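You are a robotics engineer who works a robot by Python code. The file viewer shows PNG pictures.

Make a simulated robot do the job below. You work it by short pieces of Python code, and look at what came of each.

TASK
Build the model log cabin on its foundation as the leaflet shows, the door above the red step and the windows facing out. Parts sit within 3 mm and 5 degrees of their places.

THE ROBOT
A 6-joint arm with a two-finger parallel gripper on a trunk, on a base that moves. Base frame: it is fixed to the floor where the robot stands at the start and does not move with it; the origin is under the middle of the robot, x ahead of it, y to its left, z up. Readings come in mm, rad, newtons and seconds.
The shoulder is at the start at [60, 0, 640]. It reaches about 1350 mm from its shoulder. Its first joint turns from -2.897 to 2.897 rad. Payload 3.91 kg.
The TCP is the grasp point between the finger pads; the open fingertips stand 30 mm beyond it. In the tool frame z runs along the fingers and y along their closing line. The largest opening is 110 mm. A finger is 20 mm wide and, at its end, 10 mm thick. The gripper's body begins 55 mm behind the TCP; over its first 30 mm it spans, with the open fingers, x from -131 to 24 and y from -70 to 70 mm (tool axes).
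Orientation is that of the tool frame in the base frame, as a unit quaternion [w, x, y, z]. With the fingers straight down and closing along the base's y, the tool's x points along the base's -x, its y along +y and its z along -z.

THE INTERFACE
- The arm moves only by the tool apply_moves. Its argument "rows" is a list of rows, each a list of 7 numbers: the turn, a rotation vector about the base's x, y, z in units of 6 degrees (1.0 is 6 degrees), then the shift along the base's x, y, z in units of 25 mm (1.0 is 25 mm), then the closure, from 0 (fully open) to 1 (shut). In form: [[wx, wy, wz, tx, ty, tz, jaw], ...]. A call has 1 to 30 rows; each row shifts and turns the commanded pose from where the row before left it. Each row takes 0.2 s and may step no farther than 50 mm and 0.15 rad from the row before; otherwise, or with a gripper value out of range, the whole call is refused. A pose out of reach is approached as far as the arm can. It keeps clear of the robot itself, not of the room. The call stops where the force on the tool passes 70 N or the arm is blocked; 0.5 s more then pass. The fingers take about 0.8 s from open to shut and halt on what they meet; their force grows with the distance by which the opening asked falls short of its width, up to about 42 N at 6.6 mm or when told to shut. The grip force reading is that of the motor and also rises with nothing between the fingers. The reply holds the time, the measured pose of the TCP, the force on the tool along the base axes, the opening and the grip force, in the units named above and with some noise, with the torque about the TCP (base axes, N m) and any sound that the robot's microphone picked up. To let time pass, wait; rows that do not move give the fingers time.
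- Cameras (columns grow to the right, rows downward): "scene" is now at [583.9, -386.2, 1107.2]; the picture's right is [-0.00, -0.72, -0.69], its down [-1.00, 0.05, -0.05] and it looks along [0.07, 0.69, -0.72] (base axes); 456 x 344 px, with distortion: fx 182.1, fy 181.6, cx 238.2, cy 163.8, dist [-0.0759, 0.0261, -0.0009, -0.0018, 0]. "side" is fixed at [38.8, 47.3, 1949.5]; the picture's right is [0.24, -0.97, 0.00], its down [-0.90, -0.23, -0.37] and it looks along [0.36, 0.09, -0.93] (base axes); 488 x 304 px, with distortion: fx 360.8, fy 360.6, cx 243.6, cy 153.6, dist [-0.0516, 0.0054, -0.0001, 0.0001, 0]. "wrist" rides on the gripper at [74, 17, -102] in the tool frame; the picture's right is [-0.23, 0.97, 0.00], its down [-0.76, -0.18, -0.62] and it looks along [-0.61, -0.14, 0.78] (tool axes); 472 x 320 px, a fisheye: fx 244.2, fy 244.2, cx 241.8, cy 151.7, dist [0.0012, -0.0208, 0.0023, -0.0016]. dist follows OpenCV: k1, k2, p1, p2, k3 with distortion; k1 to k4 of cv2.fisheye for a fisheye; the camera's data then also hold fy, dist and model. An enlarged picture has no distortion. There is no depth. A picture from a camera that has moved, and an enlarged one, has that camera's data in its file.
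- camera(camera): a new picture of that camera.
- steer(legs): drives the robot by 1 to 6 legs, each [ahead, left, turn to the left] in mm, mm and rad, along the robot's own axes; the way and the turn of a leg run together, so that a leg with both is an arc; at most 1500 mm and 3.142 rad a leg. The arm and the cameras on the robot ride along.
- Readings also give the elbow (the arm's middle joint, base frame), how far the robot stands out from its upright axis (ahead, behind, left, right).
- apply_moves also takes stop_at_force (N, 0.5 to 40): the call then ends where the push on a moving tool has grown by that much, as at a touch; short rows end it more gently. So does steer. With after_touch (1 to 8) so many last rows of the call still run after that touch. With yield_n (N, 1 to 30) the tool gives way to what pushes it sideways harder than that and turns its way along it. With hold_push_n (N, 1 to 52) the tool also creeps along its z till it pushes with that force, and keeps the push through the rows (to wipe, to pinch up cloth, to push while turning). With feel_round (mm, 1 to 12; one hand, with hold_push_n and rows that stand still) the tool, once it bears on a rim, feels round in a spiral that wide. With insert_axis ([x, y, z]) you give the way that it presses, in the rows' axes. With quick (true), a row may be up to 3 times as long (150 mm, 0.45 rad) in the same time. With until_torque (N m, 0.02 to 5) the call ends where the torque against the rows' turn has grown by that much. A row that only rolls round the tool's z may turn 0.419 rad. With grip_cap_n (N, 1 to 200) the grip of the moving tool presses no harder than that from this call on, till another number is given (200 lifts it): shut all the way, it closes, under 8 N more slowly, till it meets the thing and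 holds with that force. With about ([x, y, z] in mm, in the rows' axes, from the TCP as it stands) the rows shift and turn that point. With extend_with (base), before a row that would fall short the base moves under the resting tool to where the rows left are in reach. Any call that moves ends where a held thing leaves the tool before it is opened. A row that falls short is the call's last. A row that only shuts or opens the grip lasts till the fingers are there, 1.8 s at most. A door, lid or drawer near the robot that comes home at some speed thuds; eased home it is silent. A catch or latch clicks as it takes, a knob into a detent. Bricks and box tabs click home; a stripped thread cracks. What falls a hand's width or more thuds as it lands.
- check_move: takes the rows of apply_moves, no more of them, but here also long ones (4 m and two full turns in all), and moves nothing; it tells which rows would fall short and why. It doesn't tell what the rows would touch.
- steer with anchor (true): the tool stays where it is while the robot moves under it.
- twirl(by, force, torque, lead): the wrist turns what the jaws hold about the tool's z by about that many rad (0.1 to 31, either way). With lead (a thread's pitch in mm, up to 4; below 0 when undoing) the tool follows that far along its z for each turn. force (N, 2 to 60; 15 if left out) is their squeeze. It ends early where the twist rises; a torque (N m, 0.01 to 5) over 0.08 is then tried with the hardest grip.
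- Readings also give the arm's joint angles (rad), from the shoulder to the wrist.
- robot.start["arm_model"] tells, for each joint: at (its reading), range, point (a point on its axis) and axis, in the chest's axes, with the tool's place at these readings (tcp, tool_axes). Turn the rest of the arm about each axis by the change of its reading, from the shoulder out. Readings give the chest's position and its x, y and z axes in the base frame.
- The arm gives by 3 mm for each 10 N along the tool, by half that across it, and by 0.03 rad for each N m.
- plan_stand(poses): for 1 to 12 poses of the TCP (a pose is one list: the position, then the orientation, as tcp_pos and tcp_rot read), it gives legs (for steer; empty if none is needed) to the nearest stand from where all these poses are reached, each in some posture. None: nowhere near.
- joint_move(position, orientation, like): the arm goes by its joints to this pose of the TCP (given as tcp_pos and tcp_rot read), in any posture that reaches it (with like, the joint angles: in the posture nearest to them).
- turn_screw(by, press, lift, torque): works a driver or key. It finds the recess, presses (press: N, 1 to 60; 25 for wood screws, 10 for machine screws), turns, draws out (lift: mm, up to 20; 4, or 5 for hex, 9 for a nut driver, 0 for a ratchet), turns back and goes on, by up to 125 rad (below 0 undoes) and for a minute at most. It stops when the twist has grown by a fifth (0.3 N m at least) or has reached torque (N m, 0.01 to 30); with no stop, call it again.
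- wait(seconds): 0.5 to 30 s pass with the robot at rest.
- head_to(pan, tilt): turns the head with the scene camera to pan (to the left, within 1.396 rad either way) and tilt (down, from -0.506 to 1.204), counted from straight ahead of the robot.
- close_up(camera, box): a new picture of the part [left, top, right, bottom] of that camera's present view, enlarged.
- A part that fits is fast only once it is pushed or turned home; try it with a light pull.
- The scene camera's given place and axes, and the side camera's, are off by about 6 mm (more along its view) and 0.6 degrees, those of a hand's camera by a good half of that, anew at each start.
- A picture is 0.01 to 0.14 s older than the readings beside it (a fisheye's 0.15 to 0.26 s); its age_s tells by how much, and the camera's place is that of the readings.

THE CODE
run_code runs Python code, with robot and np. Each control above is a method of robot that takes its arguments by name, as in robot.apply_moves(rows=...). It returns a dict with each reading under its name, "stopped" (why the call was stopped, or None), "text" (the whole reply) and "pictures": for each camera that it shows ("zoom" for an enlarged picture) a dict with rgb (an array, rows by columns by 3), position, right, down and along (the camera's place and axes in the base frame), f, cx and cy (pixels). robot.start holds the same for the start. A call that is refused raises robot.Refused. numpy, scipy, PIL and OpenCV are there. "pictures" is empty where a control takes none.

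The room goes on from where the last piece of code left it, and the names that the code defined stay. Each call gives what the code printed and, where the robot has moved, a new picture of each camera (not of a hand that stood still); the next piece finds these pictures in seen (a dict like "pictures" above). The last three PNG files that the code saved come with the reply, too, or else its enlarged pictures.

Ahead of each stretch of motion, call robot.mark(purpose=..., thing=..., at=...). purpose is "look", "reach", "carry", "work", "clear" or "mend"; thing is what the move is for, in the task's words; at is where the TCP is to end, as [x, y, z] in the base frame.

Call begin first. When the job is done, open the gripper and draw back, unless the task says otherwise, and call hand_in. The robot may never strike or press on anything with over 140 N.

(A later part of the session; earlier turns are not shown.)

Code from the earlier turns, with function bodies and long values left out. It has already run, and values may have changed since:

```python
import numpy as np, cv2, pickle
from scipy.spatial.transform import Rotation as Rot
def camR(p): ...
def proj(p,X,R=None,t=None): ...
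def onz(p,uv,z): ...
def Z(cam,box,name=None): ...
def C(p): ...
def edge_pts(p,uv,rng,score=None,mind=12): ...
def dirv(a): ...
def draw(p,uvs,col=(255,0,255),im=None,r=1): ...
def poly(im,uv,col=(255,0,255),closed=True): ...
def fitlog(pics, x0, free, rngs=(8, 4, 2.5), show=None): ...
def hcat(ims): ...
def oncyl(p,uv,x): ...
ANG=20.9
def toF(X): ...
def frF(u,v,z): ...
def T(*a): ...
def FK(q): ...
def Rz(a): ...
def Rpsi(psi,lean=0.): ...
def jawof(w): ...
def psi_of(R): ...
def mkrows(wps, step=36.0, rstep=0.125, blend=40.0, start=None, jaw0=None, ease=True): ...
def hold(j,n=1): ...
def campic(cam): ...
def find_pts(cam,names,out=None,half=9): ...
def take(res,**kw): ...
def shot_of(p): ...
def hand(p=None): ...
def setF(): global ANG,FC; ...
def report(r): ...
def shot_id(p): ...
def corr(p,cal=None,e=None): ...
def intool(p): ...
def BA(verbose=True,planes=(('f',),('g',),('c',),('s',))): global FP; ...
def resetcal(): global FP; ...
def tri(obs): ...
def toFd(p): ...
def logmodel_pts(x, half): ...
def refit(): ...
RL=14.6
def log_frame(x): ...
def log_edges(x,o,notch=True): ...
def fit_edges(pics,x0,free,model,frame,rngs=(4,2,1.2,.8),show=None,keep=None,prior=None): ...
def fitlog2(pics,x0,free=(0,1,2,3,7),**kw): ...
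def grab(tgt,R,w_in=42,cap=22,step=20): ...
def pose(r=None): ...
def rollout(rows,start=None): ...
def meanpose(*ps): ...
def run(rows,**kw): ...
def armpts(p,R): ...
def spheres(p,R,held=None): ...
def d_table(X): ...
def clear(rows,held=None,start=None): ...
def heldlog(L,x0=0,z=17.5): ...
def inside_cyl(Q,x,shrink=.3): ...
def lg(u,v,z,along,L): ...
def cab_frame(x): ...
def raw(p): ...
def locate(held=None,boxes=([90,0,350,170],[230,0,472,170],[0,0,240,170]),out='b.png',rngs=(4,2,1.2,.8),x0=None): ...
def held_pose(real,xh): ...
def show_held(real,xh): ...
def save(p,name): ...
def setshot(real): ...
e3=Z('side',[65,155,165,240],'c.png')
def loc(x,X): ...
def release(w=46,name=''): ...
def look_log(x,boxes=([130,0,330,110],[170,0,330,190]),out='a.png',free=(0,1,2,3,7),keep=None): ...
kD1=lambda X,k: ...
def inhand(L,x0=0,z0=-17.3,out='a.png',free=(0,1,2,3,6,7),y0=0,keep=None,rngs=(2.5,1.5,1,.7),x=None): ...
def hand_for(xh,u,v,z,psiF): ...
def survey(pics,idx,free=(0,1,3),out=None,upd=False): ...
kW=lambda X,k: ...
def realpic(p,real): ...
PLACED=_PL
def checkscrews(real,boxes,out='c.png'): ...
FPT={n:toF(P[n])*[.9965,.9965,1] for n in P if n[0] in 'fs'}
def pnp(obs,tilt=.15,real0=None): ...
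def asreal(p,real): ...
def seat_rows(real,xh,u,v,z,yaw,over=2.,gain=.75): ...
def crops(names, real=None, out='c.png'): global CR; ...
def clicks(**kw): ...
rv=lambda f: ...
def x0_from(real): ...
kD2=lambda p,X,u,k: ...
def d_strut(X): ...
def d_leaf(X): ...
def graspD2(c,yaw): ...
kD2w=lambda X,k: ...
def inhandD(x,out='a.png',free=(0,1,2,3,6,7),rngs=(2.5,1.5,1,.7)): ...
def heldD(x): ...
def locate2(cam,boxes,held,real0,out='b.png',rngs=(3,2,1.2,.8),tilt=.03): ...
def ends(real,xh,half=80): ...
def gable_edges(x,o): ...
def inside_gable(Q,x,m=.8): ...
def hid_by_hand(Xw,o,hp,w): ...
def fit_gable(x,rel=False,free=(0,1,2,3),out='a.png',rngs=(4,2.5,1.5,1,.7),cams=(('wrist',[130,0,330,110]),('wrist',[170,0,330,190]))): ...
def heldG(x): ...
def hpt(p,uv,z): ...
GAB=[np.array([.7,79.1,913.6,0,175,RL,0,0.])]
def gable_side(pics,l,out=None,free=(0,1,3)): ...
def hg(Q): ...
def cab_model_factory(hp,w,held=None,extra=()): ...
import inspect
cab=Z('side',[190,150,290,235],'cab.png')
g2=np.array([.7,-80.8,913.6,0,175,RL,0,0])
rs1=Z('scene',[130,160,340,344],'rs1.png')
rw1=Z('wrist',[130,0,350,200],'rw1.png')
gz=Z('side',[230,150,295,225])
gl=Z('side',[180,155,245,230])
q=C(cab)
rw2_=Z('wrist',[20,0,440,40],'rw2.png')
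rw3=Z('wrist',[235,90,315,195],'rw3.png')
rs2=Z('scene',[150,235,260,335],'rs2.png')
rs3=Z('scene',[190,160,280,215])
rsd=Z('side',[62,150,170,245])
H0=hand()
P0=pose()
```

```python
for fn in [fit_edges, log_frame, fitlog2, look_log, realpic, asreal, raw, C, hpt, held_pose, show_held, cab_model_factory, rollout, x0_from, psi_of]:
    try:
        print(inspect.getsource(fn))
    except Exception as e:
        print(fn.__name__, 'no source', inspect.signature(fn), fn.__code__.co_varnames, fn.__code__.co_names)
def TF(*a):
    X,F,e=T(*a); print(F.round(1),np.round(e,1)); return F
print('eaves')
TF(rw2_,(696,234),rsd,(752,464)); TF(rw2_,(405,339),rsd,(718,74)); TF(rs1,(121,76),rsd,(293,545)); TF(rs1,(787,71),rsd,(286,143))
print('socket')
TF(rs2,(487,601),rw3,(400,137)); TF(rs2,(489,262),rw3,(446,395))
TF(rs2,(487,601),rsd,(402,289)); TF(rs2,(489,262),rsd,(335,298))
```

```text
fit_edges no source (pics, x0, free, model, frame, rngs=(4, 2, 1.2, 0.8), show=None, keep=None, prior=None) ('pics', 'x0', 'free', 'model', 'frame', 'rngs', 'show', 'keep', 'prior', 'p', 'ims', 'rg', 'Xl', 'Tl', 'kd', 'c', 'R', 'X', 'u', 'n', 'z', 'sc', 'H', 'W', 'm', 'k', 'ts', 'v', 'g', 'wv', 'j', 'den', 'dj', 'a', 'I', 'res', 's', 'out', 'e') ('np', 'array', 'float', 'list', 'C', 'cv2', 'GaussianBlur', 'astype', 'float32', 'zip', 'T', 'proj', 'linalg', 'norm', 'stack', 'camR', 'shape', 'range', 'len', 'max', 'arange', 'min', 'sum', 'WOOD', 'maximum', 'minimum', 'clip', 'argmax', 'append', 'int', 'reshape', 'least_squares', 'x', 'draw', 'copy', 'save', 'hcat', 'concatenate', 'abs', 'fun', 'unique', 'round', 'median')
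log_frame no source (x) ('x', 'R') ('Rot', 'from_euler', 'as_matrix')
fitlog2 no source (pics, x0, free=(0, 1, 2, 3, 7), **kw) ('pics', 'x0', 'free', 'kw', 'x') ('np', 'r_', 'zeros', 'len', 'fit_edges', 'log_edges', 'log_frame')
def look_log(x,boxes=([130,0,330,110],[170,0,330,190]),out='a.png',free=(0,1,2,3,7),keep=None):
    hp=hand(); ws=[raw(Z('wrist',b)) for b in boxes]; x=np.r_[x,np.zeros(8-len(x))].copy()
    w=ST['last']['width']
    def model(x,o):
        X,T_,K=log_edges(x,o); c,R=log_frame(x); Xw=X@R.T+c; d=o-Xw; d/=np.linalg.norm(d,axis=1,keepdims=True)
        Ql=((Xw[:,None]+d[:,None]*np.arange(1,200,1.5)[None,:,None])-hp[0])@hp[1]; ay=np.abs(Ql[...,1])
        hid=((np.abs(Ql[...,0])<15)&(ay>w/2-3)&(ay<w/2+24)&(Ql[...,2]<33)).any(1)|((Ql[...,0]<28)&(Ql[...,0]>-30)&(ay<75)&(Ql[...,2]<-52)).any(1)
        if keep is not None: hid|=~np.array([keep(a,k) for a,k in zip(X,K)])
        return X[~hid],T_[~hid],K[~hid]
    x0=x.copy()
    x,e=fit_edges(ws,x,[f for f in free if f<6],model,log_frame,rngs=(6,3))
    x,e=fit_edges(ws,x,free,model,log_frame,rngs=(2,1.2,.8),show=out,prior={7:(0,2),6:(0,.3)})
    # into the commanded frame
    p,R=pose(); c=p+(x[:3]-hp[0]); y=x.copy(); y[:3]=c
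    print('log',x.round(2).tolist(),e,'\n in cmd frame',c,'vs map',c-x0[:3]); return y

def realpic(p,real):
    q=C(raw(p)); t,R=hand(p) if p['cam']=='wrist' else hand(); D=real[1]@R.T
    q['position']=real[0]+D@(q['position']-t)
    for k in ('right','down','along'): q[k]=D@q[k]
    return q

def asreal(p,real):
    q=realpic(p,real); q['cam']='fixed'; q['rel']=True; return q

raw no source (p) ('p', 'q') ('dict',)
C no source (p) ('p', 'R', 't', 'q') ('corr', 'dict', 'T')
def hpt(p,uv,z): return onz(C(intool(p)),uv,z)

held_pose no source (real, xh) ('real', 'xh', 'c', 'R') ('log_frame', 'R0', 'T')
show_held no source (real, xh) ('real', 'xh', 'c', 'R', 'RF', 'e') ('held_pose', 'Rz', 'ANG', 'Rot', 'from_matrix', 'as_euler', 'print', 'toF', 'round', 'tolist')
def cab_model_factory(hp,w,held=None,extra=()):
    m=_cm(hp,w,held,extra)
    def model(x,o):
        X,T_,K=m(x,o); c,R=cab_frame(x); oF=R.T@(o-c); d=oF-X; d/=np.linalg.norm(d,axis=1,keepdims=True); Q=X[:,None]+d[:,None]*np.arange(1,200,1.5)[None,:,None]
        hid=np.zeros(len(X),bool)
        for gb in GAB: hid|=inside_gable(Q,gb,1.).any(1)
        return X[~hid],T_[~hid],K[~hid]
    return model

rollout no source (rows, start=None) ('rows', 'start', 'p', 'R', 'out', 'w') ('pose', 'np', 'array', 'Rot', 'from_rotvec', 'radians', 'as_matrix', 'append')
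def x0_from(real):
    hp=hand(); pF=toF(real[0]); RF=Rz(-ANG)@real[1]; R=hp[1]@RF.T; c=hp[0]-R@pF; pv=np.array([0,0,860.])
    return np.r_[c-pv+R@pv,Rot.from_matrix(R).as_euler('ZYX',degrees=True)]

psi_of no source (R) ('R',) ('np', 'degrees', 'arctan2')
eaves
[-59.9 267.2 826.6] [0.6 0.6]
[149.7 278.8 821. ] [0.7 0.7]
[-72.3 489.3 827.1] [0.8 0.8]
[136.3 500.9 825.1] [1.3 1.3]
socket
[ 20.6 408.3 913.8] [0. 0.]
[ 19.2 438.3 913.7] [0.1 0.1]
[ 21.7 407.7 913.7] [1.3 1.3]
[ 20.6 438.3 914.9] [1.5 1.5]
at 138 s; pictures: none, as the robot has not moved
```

```python
from scipy.optimize import least_squares
from scipy.ndimage import map_coordinates
def efit(pics,x0,free,model,rngs=(3,1.5,.8),out=None,prior=None):
    # generic edge fit. model(x,o)-> world points, world tangents
    x=np.array(x0,float); free=list(free); qs=[C(p) for p in pics]
    ims=[cv2.GaussianBlur(p['rgb'].astype(np.float32),(0,0),1.0) for p in pics]
    for rg in rngs:
        obs=[]
        for q,im in zip(qs,ims):
            X,Tn=model(x,q['position']); u=proj(q,X); n=proj(q,X+Tn*.5)-u; n/=np.linalg.norm(n,axis=1,keepdims=True)+1e-9; n=np.c_[-n[:,1],n[:,0]]
            z=(X-q['position'])@q['along']; d=np.linalg.norm(X-q['position'],axis=1); sc=q['f']*d/np.maximum(z,1)**2*0+q['f']/np.maximum(z,1); H,W=im.shape[:2]
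            ok=(z>15)&(u[:,0]>4)&(u[:,0]<W-5)&(u[:,1]>4)&(u[:,1]<H-5); I=[];U=[];N=[];S=[]
            for k in np.where(ok)[0]:
                rr=max(rg*sc[k],2.5); ts=np.arange(-rr,rr+.01,.5); pts=u[k]+ts[:,None]*n[k]
                v=np.stack([map_coordinates(im[...,c],[pts[:,1],pts[:,0]],order=1,mode='nearest') for c in range(3)],1)
                g=np.linalg.norm(np.gradient(v,axis=0),axis=1); j=g.argmax()
                if j==0 or j==len(g)-1 or g[j]<1.5: continue
                den=g[j-1]-2*g[j]+g[j+1]; dj=.5*(g[j-1]-g[j+1])/den if den<0 else 0
                I.append(k);U.append(u[k]+(ts[j]+.5*dj)*n[k]);N.append(n[k]);S.append(sc[k])
            obs.append((np.array(I,int),np.array(U).reshape(-1,2),np.array(N).reshape(-1,2),np.array(S)))
        def res(f):
            y=x.copy(); y[free]=f; r=[]
            for q,(I,U,N,S) in zip(qs,obs):
                if len(I): r.append(((proj(q,model(y,q['position'])[0][I])-U)*N).sum(1)/S)
            if prior: r.append(np.array([(y[k]-m)/s*.3 for k,(m,s) in prior.items()]))
            return np.concatenate(r)
        s=least_squares(res,x[free],loss='soft_l1',f_scale=.2); x[free]=s.x
    if out:
        o=[]
        for p,q,(I,U,N,S) in zip(pics,qs,obs):
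            im=p['rgb'].copy()
            if len(I):
                for a in proj(q,model(x,q['position'])[0][I]): cv2.circle(im,(int(round(a[0])),int(round(a[1]))),1,(255,0,255),-1)
                for a in U: cv2.circle(im,(int(round(a[0])),int(round(a[1]))),1,(0,255,255),-1)
            o.append(im)
        save(hcat(o),out)
    return x,(len(s.fun),round(float(np.median(np.abs(s.fun))),2))
def rframe(x): return np.array(x[:3]),Rot.from_euler('ZYX',[x[3],x[7],x[6]],degrees=True).as_matrix()
def pole_model(x,o):
    c,R=rframe(x); L,r=x[4],x[5]; ol=R.T@(o-c); X=[];Tn=[]
    d=np.hypot(ol[1],ol[2]); a0=np.arctan2(ol[2],ol[1]); da=np.arccos(r/d)
    for a in (a0-da,a0+da):
        for t in np.linspace(-.49,.49,60): X.append([t*L,r*np.cos(a),r*np.sin(a)]); Tn.append([1,0,0])
    for s in (-1,1):
        for a in a0+np.linspace(-1.1,1.1,16): X.append([s*L/2,r*np.cos(a),r*np.sin(a)]); Tn.append([0,-np.sin(a),np.cos(a)])
    return np.array(X)@R.T+c,np.array(Tn,float)@R.T
x0=np.r_[frF(38,384,908),ANG+93.3,233,10.5,0,0]
x,e=efit([rw1,rw2_,rw3,rs1,rs2,rs3],x0,(0,1,2,3,4,5),pole_model,out='a.png'); print(toF(x[:3]),x[3]-ANG,x[4:],e)
xr=x.copy()
x,e=efit([rw1,rw2_,rw3],xr,(0,1,3,4,5),pole_model); print('wrist',toF(x[:3]),x[3]-ANG,x[4:],e)
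x,e=efit([rw1,rw2_,rw3],xr,(0,1,2,3,4,5),pole_model); print('wrist z free',toF(x[:3]),x[3]-ANG,x[4:],e)
x,e=efit([e3],xr,(0,1,3,4,5),pole_model,out='b.png'); print('side',toF(x[:3]),x[3]-ANG,x[4:],e)
print('hand F',toF(H0[0]),'cmd',toF(P0[0]))
```

```text
[ 36.74 383.98 908.1 ] 93.18999940596312 [230.67   9.88   0.     0.  ] (475, 0.08)
wrist [ 36.79 383.91 908.1 ] 93.17058460811332 [230.5   9.9   0.    0. ] (340, 0.07)
wrist z free [ 66.38 562.55 444.79] 93.1737734942908 [815.36  35.03   0.     0.  ] (338, 0.11)
side [ 38.42 383.15 908.1 ] 92.9571158676977 [232.03   9.95   0.     0.  ] (147, 0.06)
hand F [ 37.22 384.49 992.39] cmd [ 38. 383. 990.]
at 138 s; pictures: a.png, b.png
```

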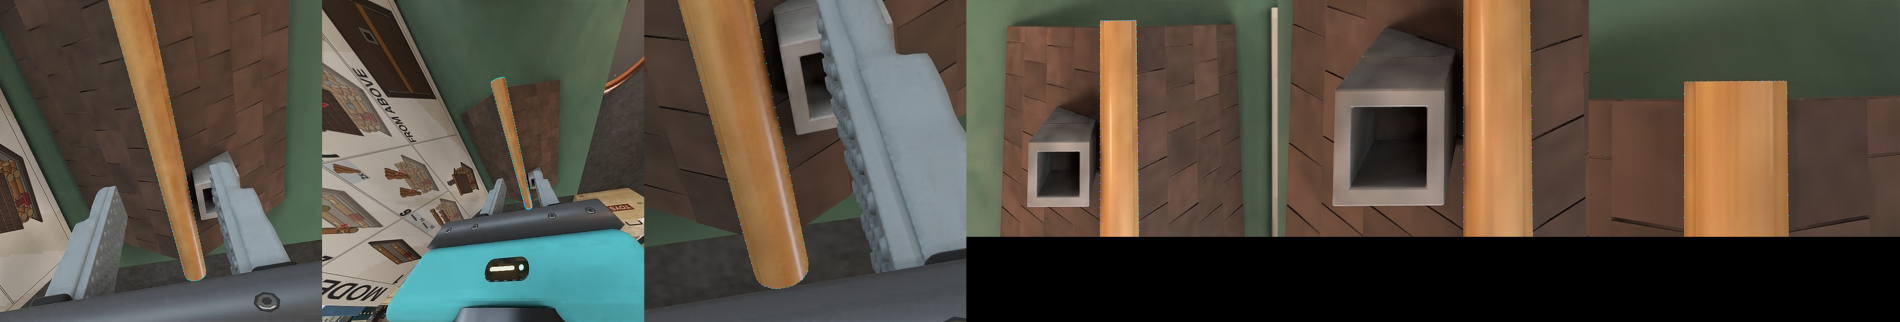

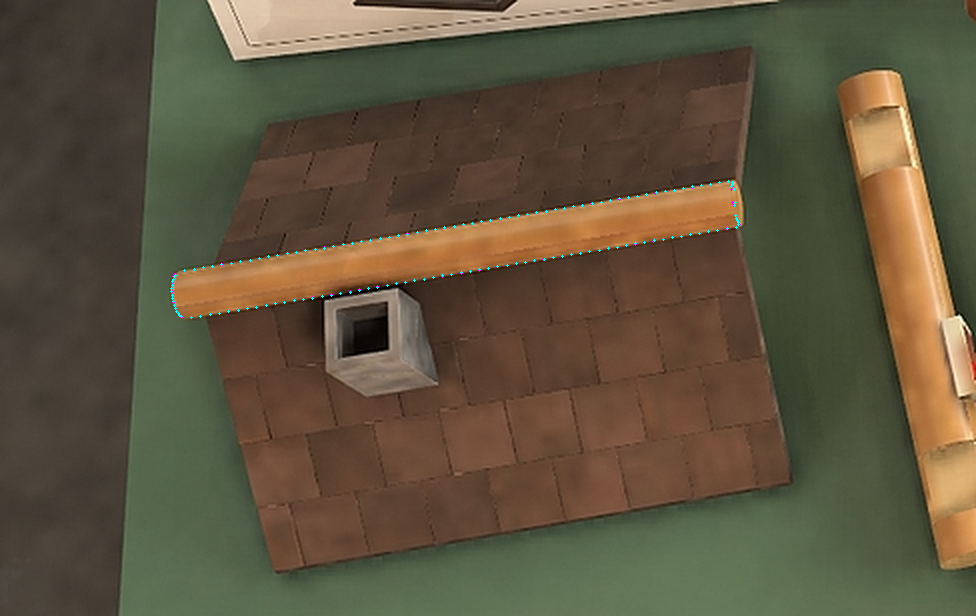

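```python
ROOF_cmd=frF(37.55,382.45,905.5); ROOF_yaw=93.15
Rg=Rpsi(ANG)
robot.mark(purpose='mend',thing='second gable (3 mm too far back)',at=frF(1.3,-80.3,953).tolist())
way=[(frF(35,330,1040),Rpsi(ANG+85),jawof(46)),(frF(1.3,-80.3,1045),Rg,jawof(46)),(frF(1.3,-80.3,1012),Rg,jawof(46))]
rows=mkrows(way,step=38,rstep=.135,jaw0=jawof(46),blend=25)
print(len(rows)); clear(rows)
print([toF(p).round(0).tolist() for p,R,*_ in rollout(rows)])
r=run(rows+hold(jawof(46),2))
real=pose(); crops(['fFL','fFR','fNR','fNL'],out='c.png')
```

```text
16
rows 16 clear: {}
every row is in reach
[[37.0, 370.0, 1002.0], [36.0, 344.0, 1026.0], [34.0, 312.0, 1040.0], [31.0, 277.0, 1041.0], [28.0, 243.0, 1041.0], [25.0, 208.0, 1041.0], [22.0, 173.0, 1042.0], [19.0, 138.0, 1042.0], [16.0, 104.0, 1043.0], [14.0, 69.0, 1043.0], [11.0, 34.0, 1044.0], [8.0, -1.0, 1044.0], [5.0, -35.0, 1044.0], [2.0, -70.0, 1043.0], [1.0, -80.0, 1023.0], [1.0, -80.0, 1012.0]]
t 142.6 tcp [ 367.38   57.33 1011.47] read [366.2, 57.5, 1010.9] F [   1.74  -80.66 1011.47] psi 21.00 z-axis [    6.     2. -1000.] 
   w 45.9 gf 0.0 f [-0.1, -0.1, 0.2] tq [-0.04, 0.01, 0.0] stop None q [-0.18, -0.49, 0.0, 2.09, 0.0, 1.54, -0.18]
  > mean force: [-0.2, 0.11, -0.32]
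   cmd [ 366.84   57.51 1012.  ] F [   1.3  -80.3 1012. ]
at 143 s; pictures: scene, wrist, side, c.png
```

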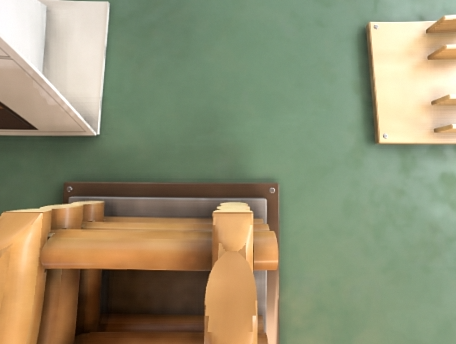

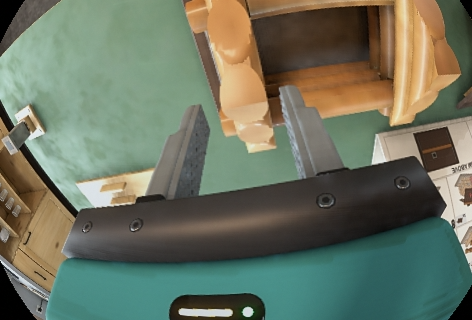

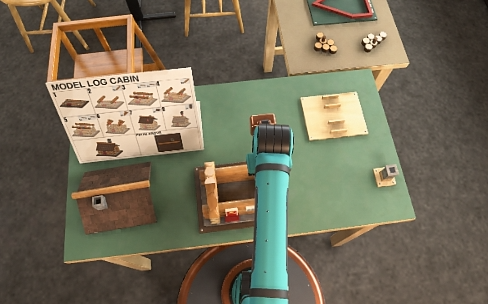

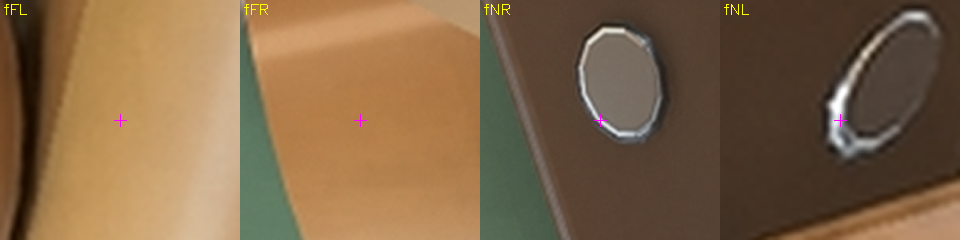

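```python
obsw=clicks(fNR=(620.5,83.5),fNL=(886,83))
rw=pnp(obsw)
s1=Z('scene',[180,170,300,290],'s1.png')
s2=Z('scene',[40,170,160,290],'s2.png')
w1=Z('wrist',[60,0,420,60],'w1.png')
w2=Z('wrist',[160,0,320,160])
```

```text
pnp hand in F [1.72, -82.26, 1012.46] psi 0.10 [    6.    -1. -1000.] res mm [-0.02, -0.01, 0.02, 0.03]
at 143 s; pictures: s1.png, s2.png, w1.png
```

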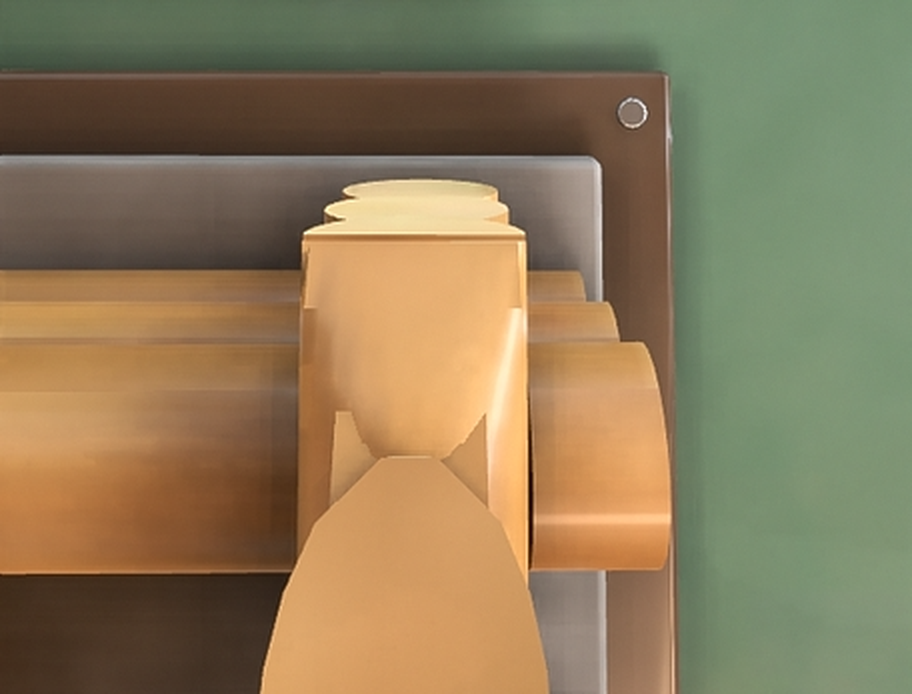

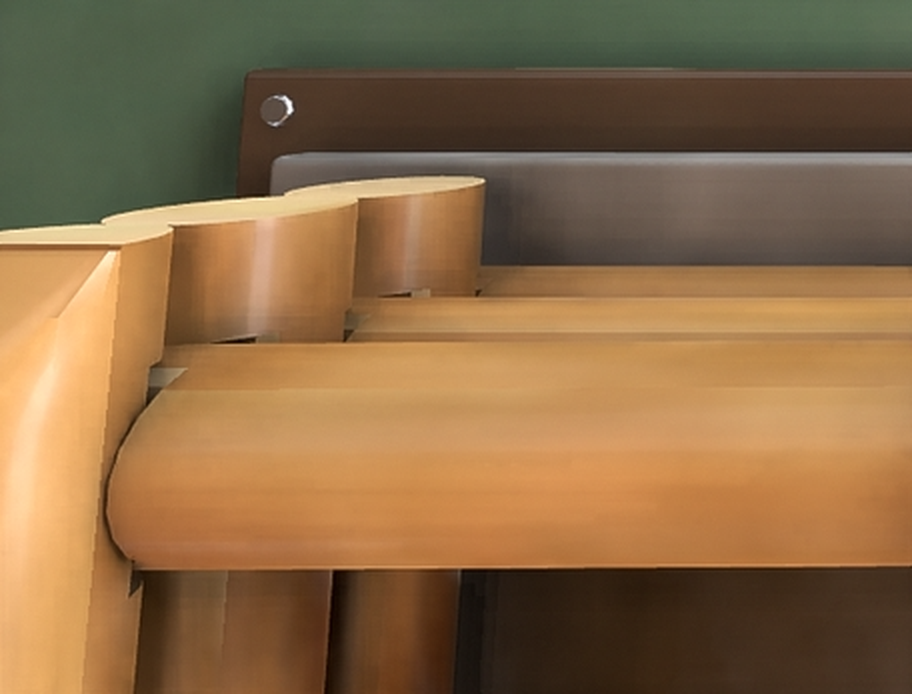

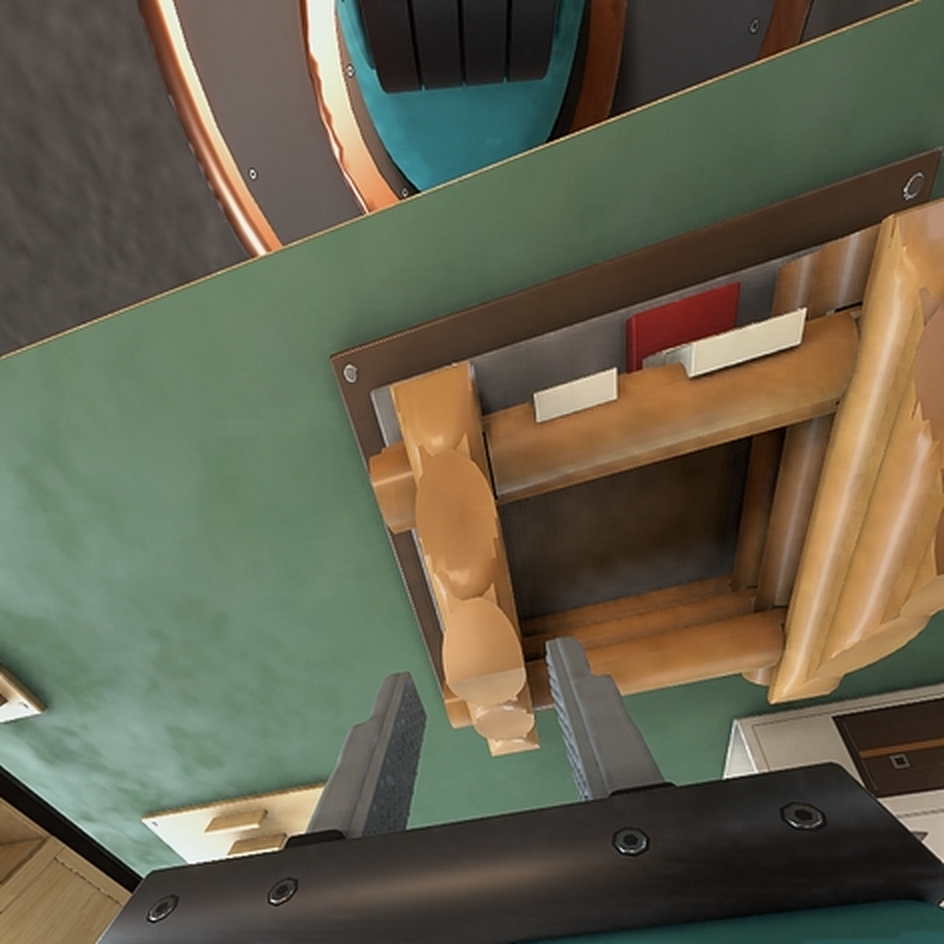

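```python
def tie_scene(pics,obs,real):
    qs=[realpic(p,real) for p in pics]; oq=[(realpic(p,real),np.array(uv,float),frF(*(FPT[n] if isinstance(n,str) else n))) for p,uv,n in obs]
    def res(x):
        D=Rot.from_rotvec(np.radians(x[:3])).as_matrix(); r=[]
        for q,uv,X in oq:
            z=(X-q['position'])@q['along']; r+=list((proj(q,X,D@camR(q),q['position']+x[3:])[0]-uv)/q['f']*z/.15)
        return np.r_[r,x[:3]/1.,x[3:]/[.7,.7,2]]
    s=least_squares(res,np.zeros(6)); D=Rot.from_rotvec(np.radians(s.x[:3])).as_matrix(); print('tie',s.x.round(2),(s.fun[:2*len(obs)]*.15).round(2))
    for q in qs:
        q['position']=q['position']+s.x[3:]
        for k in ('right','down','along'): q[k]=D@q[k]
        q['cam']='fixed'; q['rel']=True
    return qs
q1,q2=tie_scene([s1,s2],[(s1,(632.5,112.5),'fFR'),(s2,(276,109),'fFL')],rw)
print('gable far end top edge',toF(onz(C(q1),(303,236),914.2)),toF(onz(C(q1),(525,236),914.2)))
print('left gable far end',toF(onz(C(q2),(120,246),914.2)))
print('short log end bottom',toF(onz(C(q1),(420,179.5),839.6)),'centre width',toF(onz(C(q1),(343,191),854.2)),toF(onz(C(q1),(498,191),854.2)))
print('window log end',toF(onz(C(q1),(325,211),884)),toF(onz(C(q1),(509,211),884)))
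qw1=asreal(w1,rw); qw2=asreal(w2,rw)
print('near end wrist',toF(onz(C(qw1),(391,385),914.2)),toF(onz(C(qw1),(469,364),914.2)))
gable_side([qw1,qw2],np.array([3.,-81.4,913.6,0,175,RL,0,0]),out='a.png')
gable_side([qw1,qw2,q1],np.array([3.,-81.4,913.6,0,175,RL,0,0]),free=(0,1,2,3))
survey([q1,q2],[5,8]); survey([qw1,qw2],[8,9])
```

```text
tie [ 0.01  0.11  0.17 -0.05  0.07 -0.99] [-0.01 -0.    0.    0.  ]
gable far end top edge [ 90.18 -66.31 914.2 ] [ 90.22 -95.48 914.2 ]
left gable far end [ 88.23  63.92 914.2 ]
short log end bottom [ 87.51 -79.88 839.6 ] centre width [ 87.28 -65.54 854.2 ] [ 87.32 -95.12 854.2 ]
window log end [ 88.43 -65.63 884.  ] [ 88.48 -95.31 884.  ]
near end wrist [-85.09 -95.17 914.2 ] [-84.03 -66.86 914.2 ]
gable at [2.47, -81.5, 913.6] yaw -0.15 [0. 0.] {1: (51, 0.38), 2: (334, 0.26), 3: (26, 0.1)}
gable at [2.73, -81.51, 913.32] yaw -0.10 [0. 0.] {1: (59, 0.1), 2: (373, 0.27), 3: (26, 0.21)}
5 at [55.27, -1.19, 868.9] off [0.17, -0.19, 0.0] yaw 0.10 pitch 0.00 {0: (103, 0.04), 1: (12, 0.01)}
8 at [56.1, -1.09, 898.85] off [0.0, 0.71, 0.0] yaw 0.36 pitch 0.00 {0: (196, 0.18), 1: (33, 0.5), 2: (73, 0.2)}
8 at [56.69, -2.04, 898.85] off [0.59, -0.24, 0.0] yaw 0.04 pitch 0.00 {0: (189, 0.21), 1: (81, 0.12), 2: (71, 0.16)}
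9 at [-53.24, -1.17, 898.85] off [1.06, -0.57, 0.0] yaw 0.41 pitch 0.00 {0: (189, 0.1), 1: (73, 0.22), 2: (78, 0.52)}
at 143 s; pictures: a.png
```

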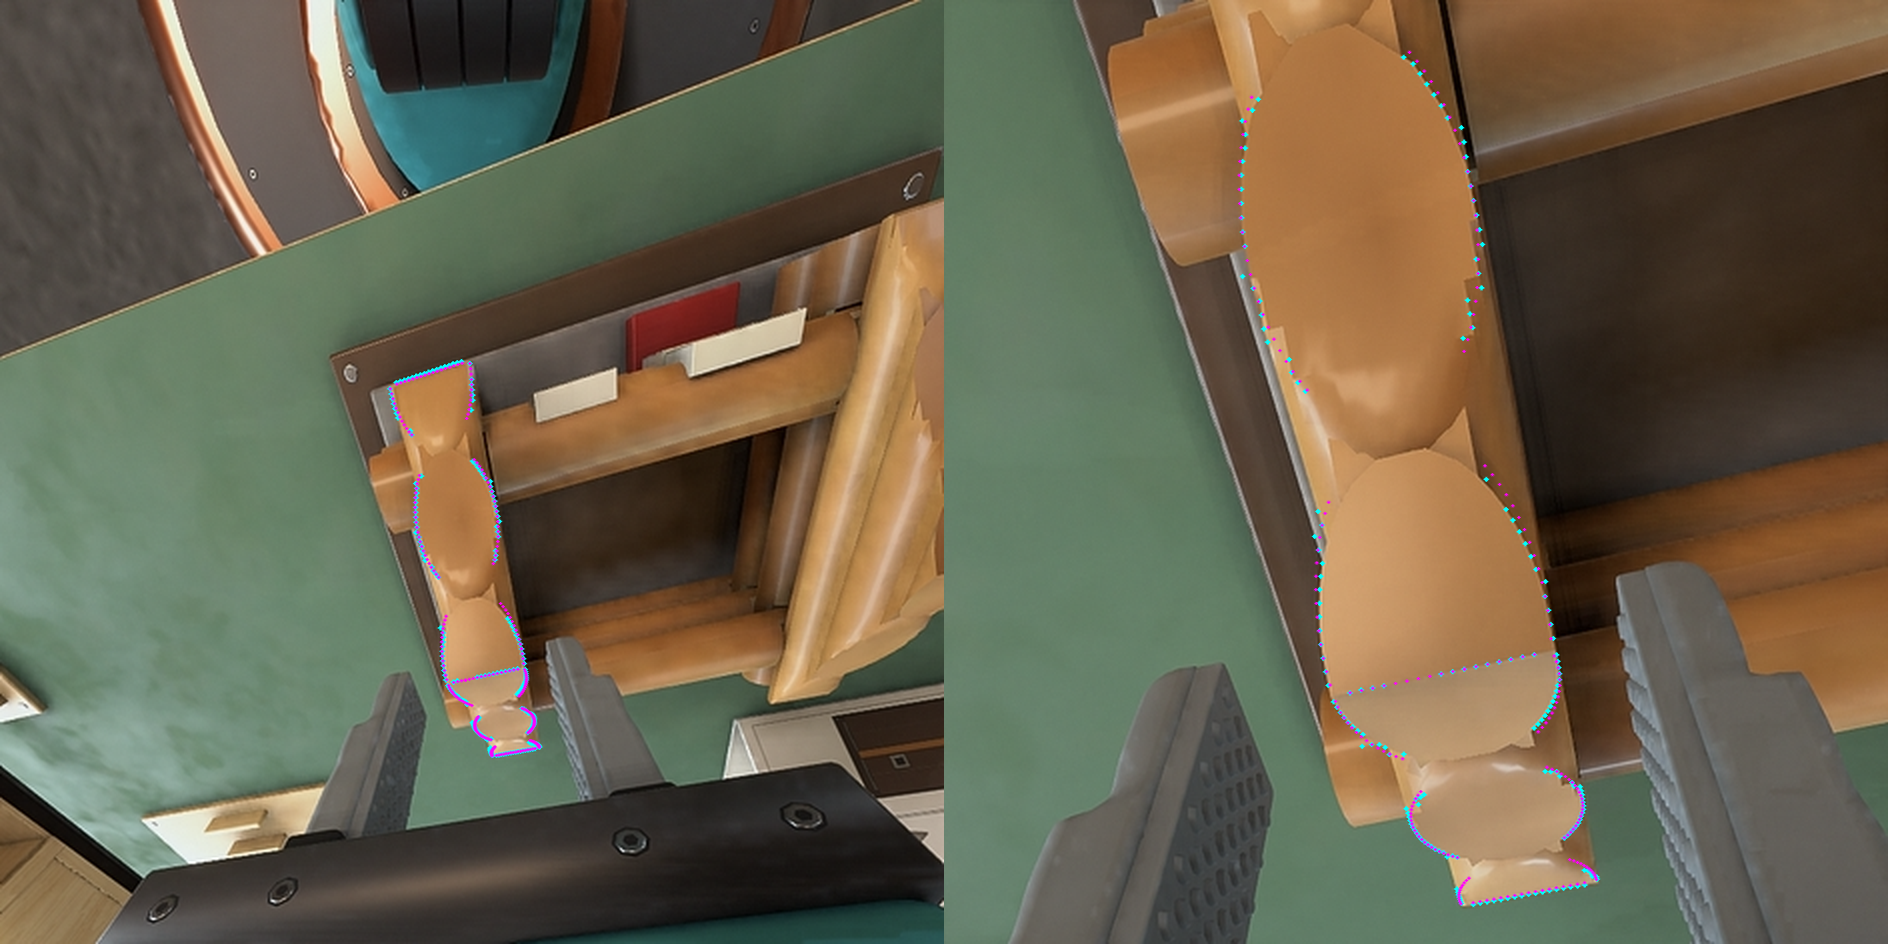

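```python
r=grab(frF(1.8,-79.4,953.5),Rg,w_in=42,cap=22,step=20)
crops(['fNR','fNL'],out='c.png')
s3=Z('scene',[180,170,320,290],'s3.png')
```

```text
t 145.5 tcp [367.79  59.46 954.88] read [366.2, 58.7, 954.2] F [  2.87 -78.81 954.88] psi 20.79 z-axis [    1.     3. -1000.] 
   w 26.7 gf 21.5 f [-0.3, -0.2, 2.7] tq [-0.02, -0.01, 0.01] stop None q [-0.19, -0.49, 0.0, 2.19, 0.0, 1.44, -0.18]
  > mean force: [-0.08, -0.2, 0.68]
   cmd [366.99  58.52 953.5 ] F [  1.8 -79.4 953.5]
at 146 s; pictures: scene, wrist, side, c.png, s3.png
```

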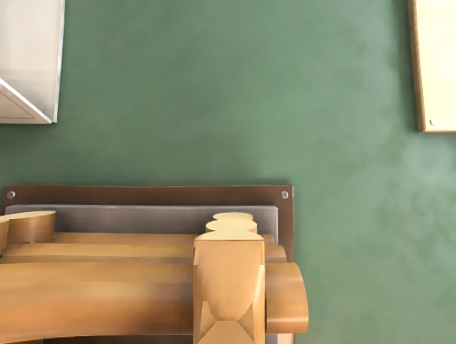

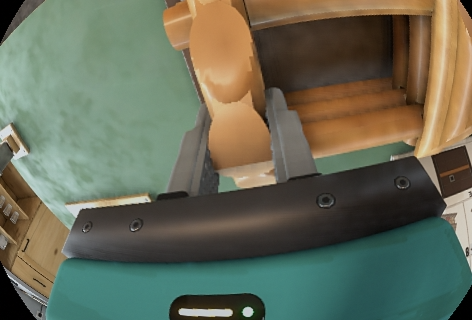

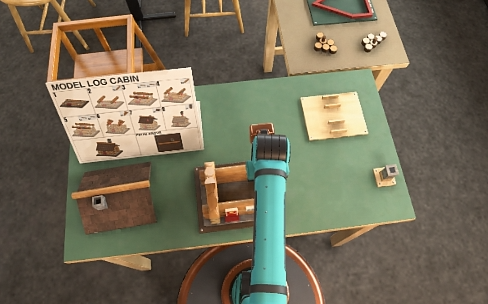

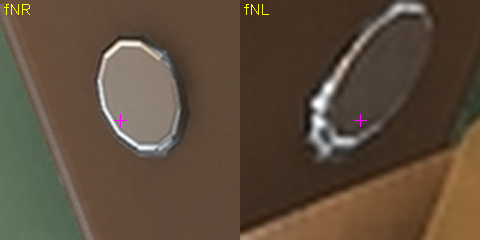

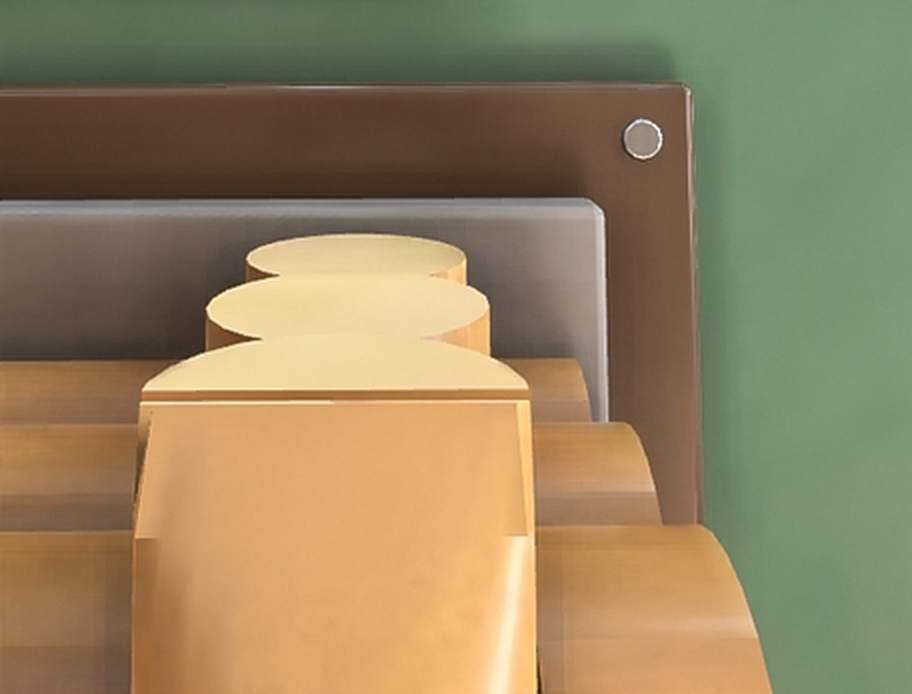

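```python
rw=pnp(clicks(fNR=(140,95.5),fNL=(376,77)))
s4=Z('scene',[0,170,90,230],'s4.png')
w3=Z('wrist',[60,0,420,60],'w3.png')
```

```text
pnp hand in F [2.96, -81.64, 955.24] psi -0.23 [    2.     2. -1000.] res mm [-0.03, -0.03, 0.01, 0.05]
at 146 s; pictures: s4.png, w3.png
```

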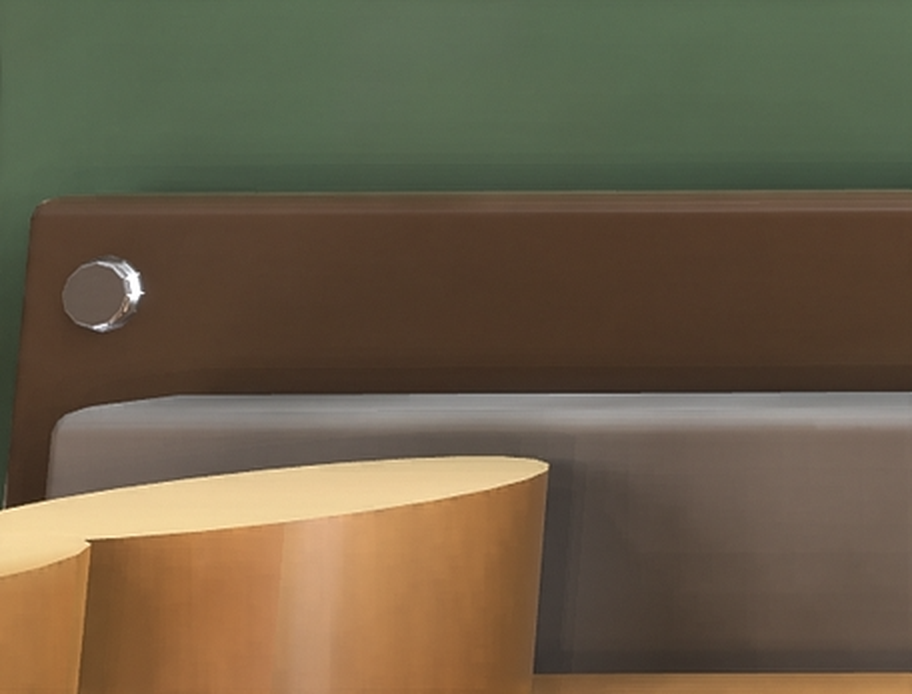

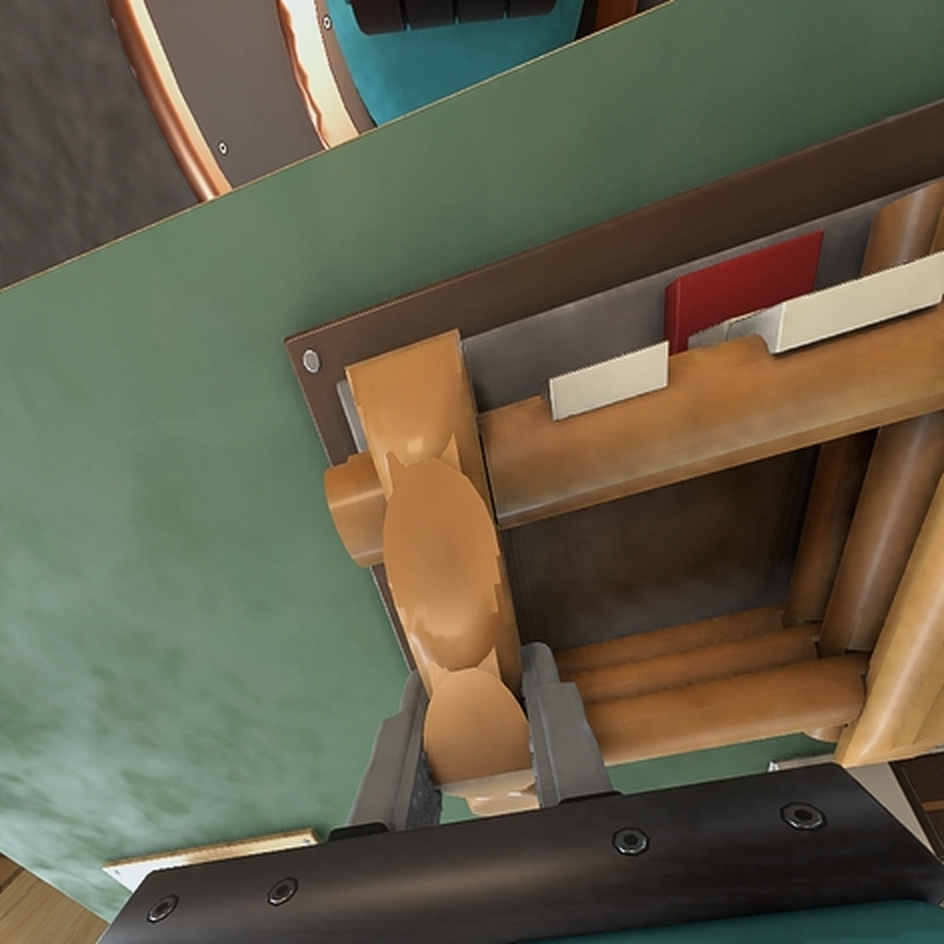

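```python
q3,q4=tie_scene([s3,s4],[(s3,(642.5,139),'fFR'),(s4,(96,295),'fFL')],rw)
a,b=toF(onz(C(q3),(143,390),914.0)),toF(onz(C(q3),(528,388),914.0))
qw3=asreal(w3,rw); c,d=toF(onz(C(qw3),(346,368),914.2)),toF(onz(C(qw3),(458,330),914.2))
print(a,b,c,d,'centre',(a+b+c+d)/4)
gable_side([qw3],np.array([2.6,-81.3,913.6,0,175,RL,0,0]))
```

```text
tie [ 0.33  0.25  0.2  -0.1   0.16 -1.31] [-0.01  0.    0.    0.  ]
[ 90.63 -67.27 914.  ] [ 90.68 -95.94 914.  ] [-84.9  -95.41 914.2 ] [-84.8  -66.69 914.2 ] centre [  2.9  -81.33 914.1 ]
gable at [2.12, -82.44, 913.6] yaw -0.85 [0. 0.] {1: (17, 0.14), 2: (120, 0.4), 3: (17, 0.32)}
at 146 s; pictures: none, as the robot has not moved
```

```python
p,Rc=pose(); tgt=p+(-2.8*dirv(ANG)+1.4*dirv(ANG+90))
robot.mark(purpose='mend',thing='second gable (slide into place)',at=tgt.tolist())
d=(tgt-p)/2/25
rows=[[0,0,0,*d,1.0]]*2+hold(1.0,2)
r=run(rows,stop_at_force=10)
crops(['fNR','fNL'],out='c.png')
s3=Z('scene',[180,170,320,290],'s3.png'); s4=Z('scene',[0,170,90,230],'s4.png'); w3=Z('wrist',[60,0,420,60])
```

```text
t 146.5 tcp [364.96  58.03 955.32] read [364.5, 57.6, 954.6] F [ -0.28 -79.14 955.32] psi 20.67 z-axis [    4.     1. -1000.] 
   w 26.7 gf 21.4 f [2.6, -1.3, 3.4] tq [-0.02, -0.06, -0.01] stop None q [-0.19, -0.49, 0.0, 2.19, 0.0, 1.44, -0.17]
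  > mean force: [1.61, -0.47, 2.71]
   cmd [363.88  58.84 953.5 ] F [ -1.  -78.  953.5]
at 147 s; pictures: scene, wrist, side, c.png, s3.png, s4.png
```

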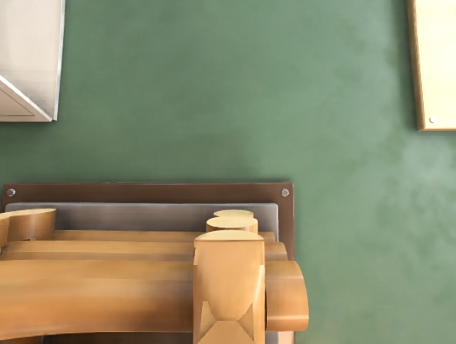

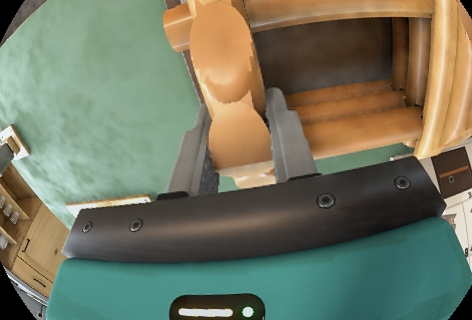

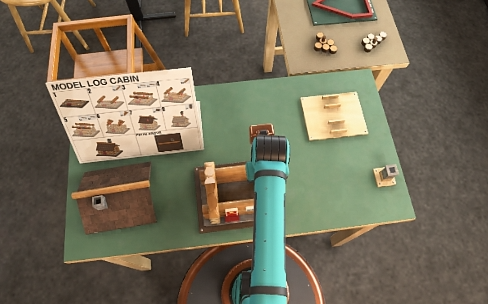

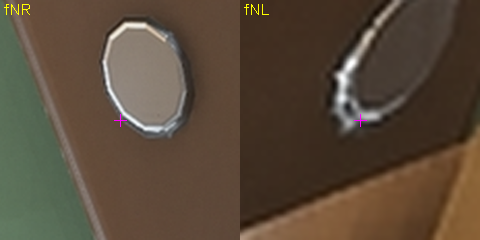

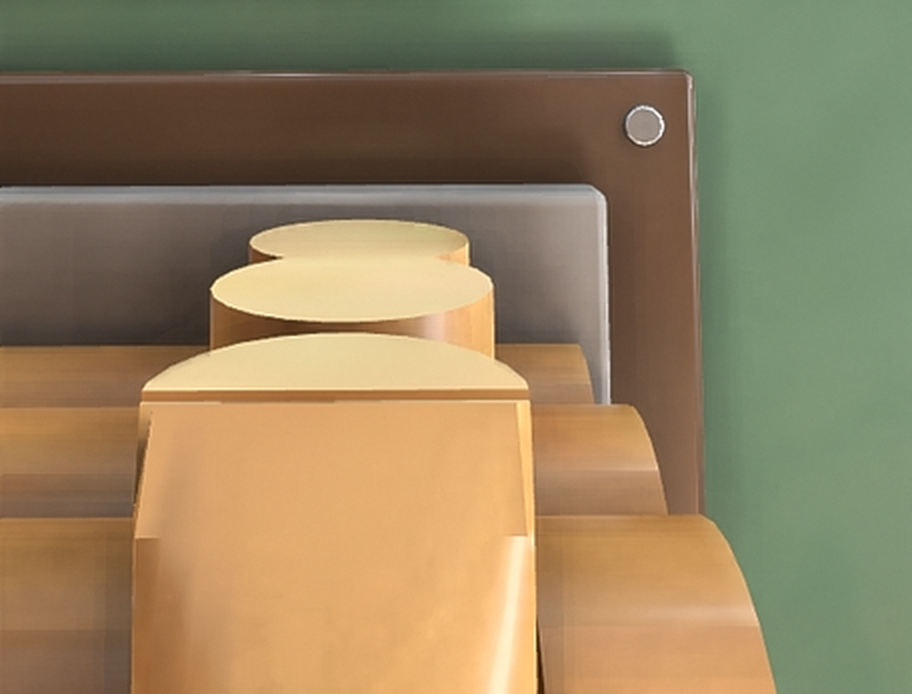

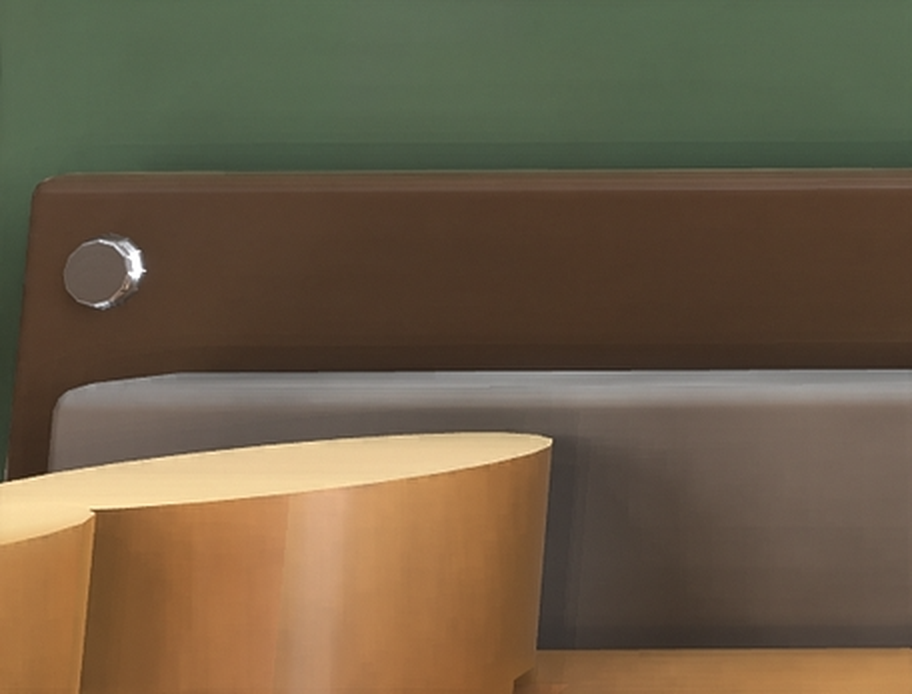

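```python
rw=pnp(clicks(fNR=(146,76),fNL=(398,51)))
q3,q4=tie_scene([s3,s4],[(s3,(645,125.5),'fFR'),(s4,(98,273),'fFL')],rw)
a,b=toF(onz(C(q3),(143,390),914.0)),toF(onz(C(q3),(528,388),914.0))
qw3=asreal(w3,rw); c,d=toF(onz(C(qw3),(346,368),914.2)),toF(onz(C(qw3),(458,330),914.2))
print(a,b,c,d,'centre',(a+b+c+d)/4)
survey([q3,q4],[5,8]); survey([qw3],[9])
save(w3,'w3.png')
```

```text
pnp hand in F [0.75, -80.74, 956.04] psi -0.23 [    4.    -1. -1000.] res mm [-0.02, -0.01, 0.01, 0.03]
tie [-0.09  0.37  0.12 -0.1   0.05 -0.73] [-0.01  0.    0.    0.  ]
[ 88.56 -65.54 914.  ] [ 88.54 -94.6  914.  ] [-87.08 -94.74 914.2 ] [-86.97 -65.9  914.2 ] centre [  0.76 -80.2  914.1 ]
5 at [55.67, -1.13, 868.9] off [0.57, -0.13, 0.0] yaw 0.01 pitch 0.00 {0: (26, 0.04), 1: (15, 0.02)}
8 at [56.31, -1.05, 898.85] off [0.21, 0.75, 0.0] yaw -0.09 pitch 0.00 {0: (18, 0.01), 1: (16, 0.02), 2: (3, 0.59)}
9 at [-53.67, -1.16, 898.85] off [0.63, -0.56, 0.0] yaw 0.04 pitch 0.00 {0: (116, 0.03), 1: (36, 0.04), 2: (32, 0.28)}
at 147 s; pictures: w3.png
```

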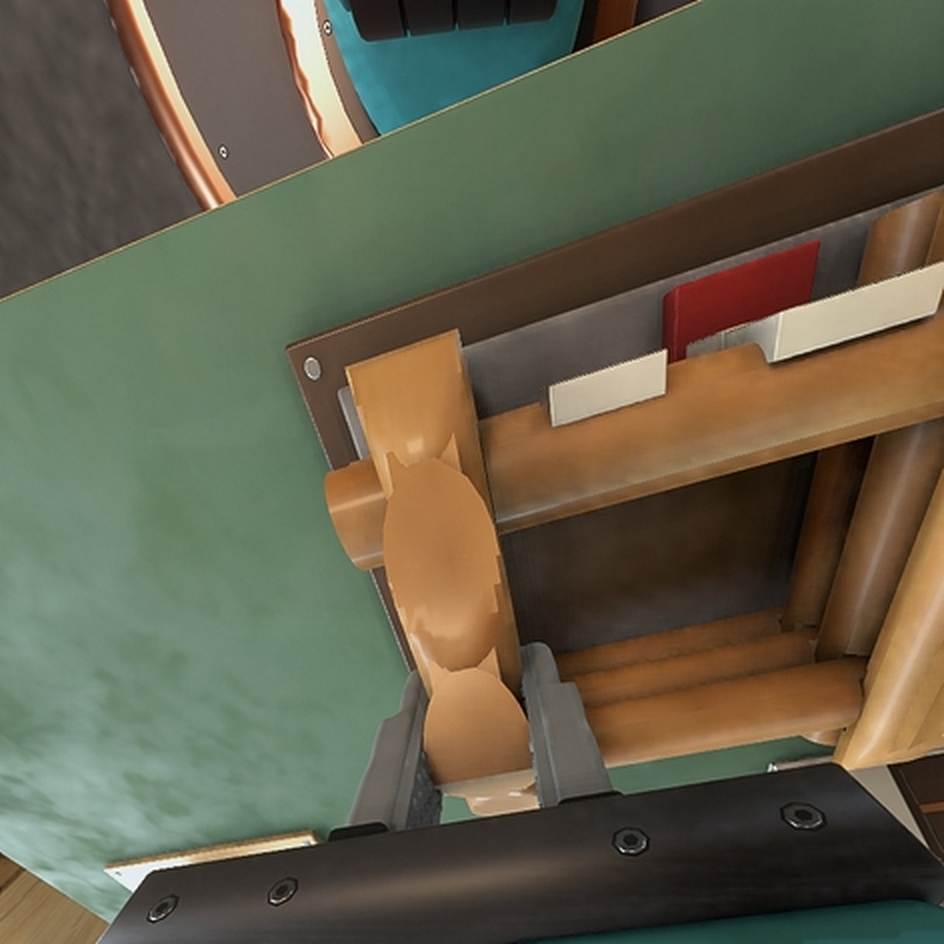

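```python
GAB[1]=np.array([.76,-80.2,913.6,0,175,RL,0,0])
PLACED[8][:2]=[56.3,-1.2]; PLACED[9][:2]=[-53.7,-1.0]
# x: c(3),yaw,L,r,roll,pitch, dz apex, slope, half length, half width
def board_model(x,o,sides=(-1,1),ends_=(-1,1)):
    c,R=rframe(x); dz,sl,hl,hw=x[8:12]; t=np.tan(np.radians(sl)); X=[];Tn=[]
    for s in sides:
        for e in ends_:
            for y in np.linspace(.2,.97,24)*hw: X.append([e*hl,s*y,-dz-y*t]); Tn.append([0,s,-t])
        for a in np.linspace(-.95,.95,30)*hl: X.append([a,s*hw,-dz-hw*t]); Tn.append([1,0,0])
    Tn=np.array(Tn,float); Tn/=np.linalg.norm(Tn,axis=1,keepdims=True)
    return np.array(X)@R.T+c,Tn@R.T
xb=np.r_[xr,8.,35.,111.,104.5]
x,e=efit([rw1,rw2_,rw3,rs1,rs3],xb,(8,9,10,11),board_model,rngs=(3,1.5,.8),out='a.png'); print(x[8:],e)
xb=x
print('surface at 10 mm from ridge, below pole centre:',xb[8]+10*np.tan(np.radians(xb[9])))
```

```text
[  7.34  35.19 111.1  103.99] (317, 0.22)
surface at 10 mm from ridge, below pole centre: 14.390772580371358
at 147 s; pictures: a.png
```

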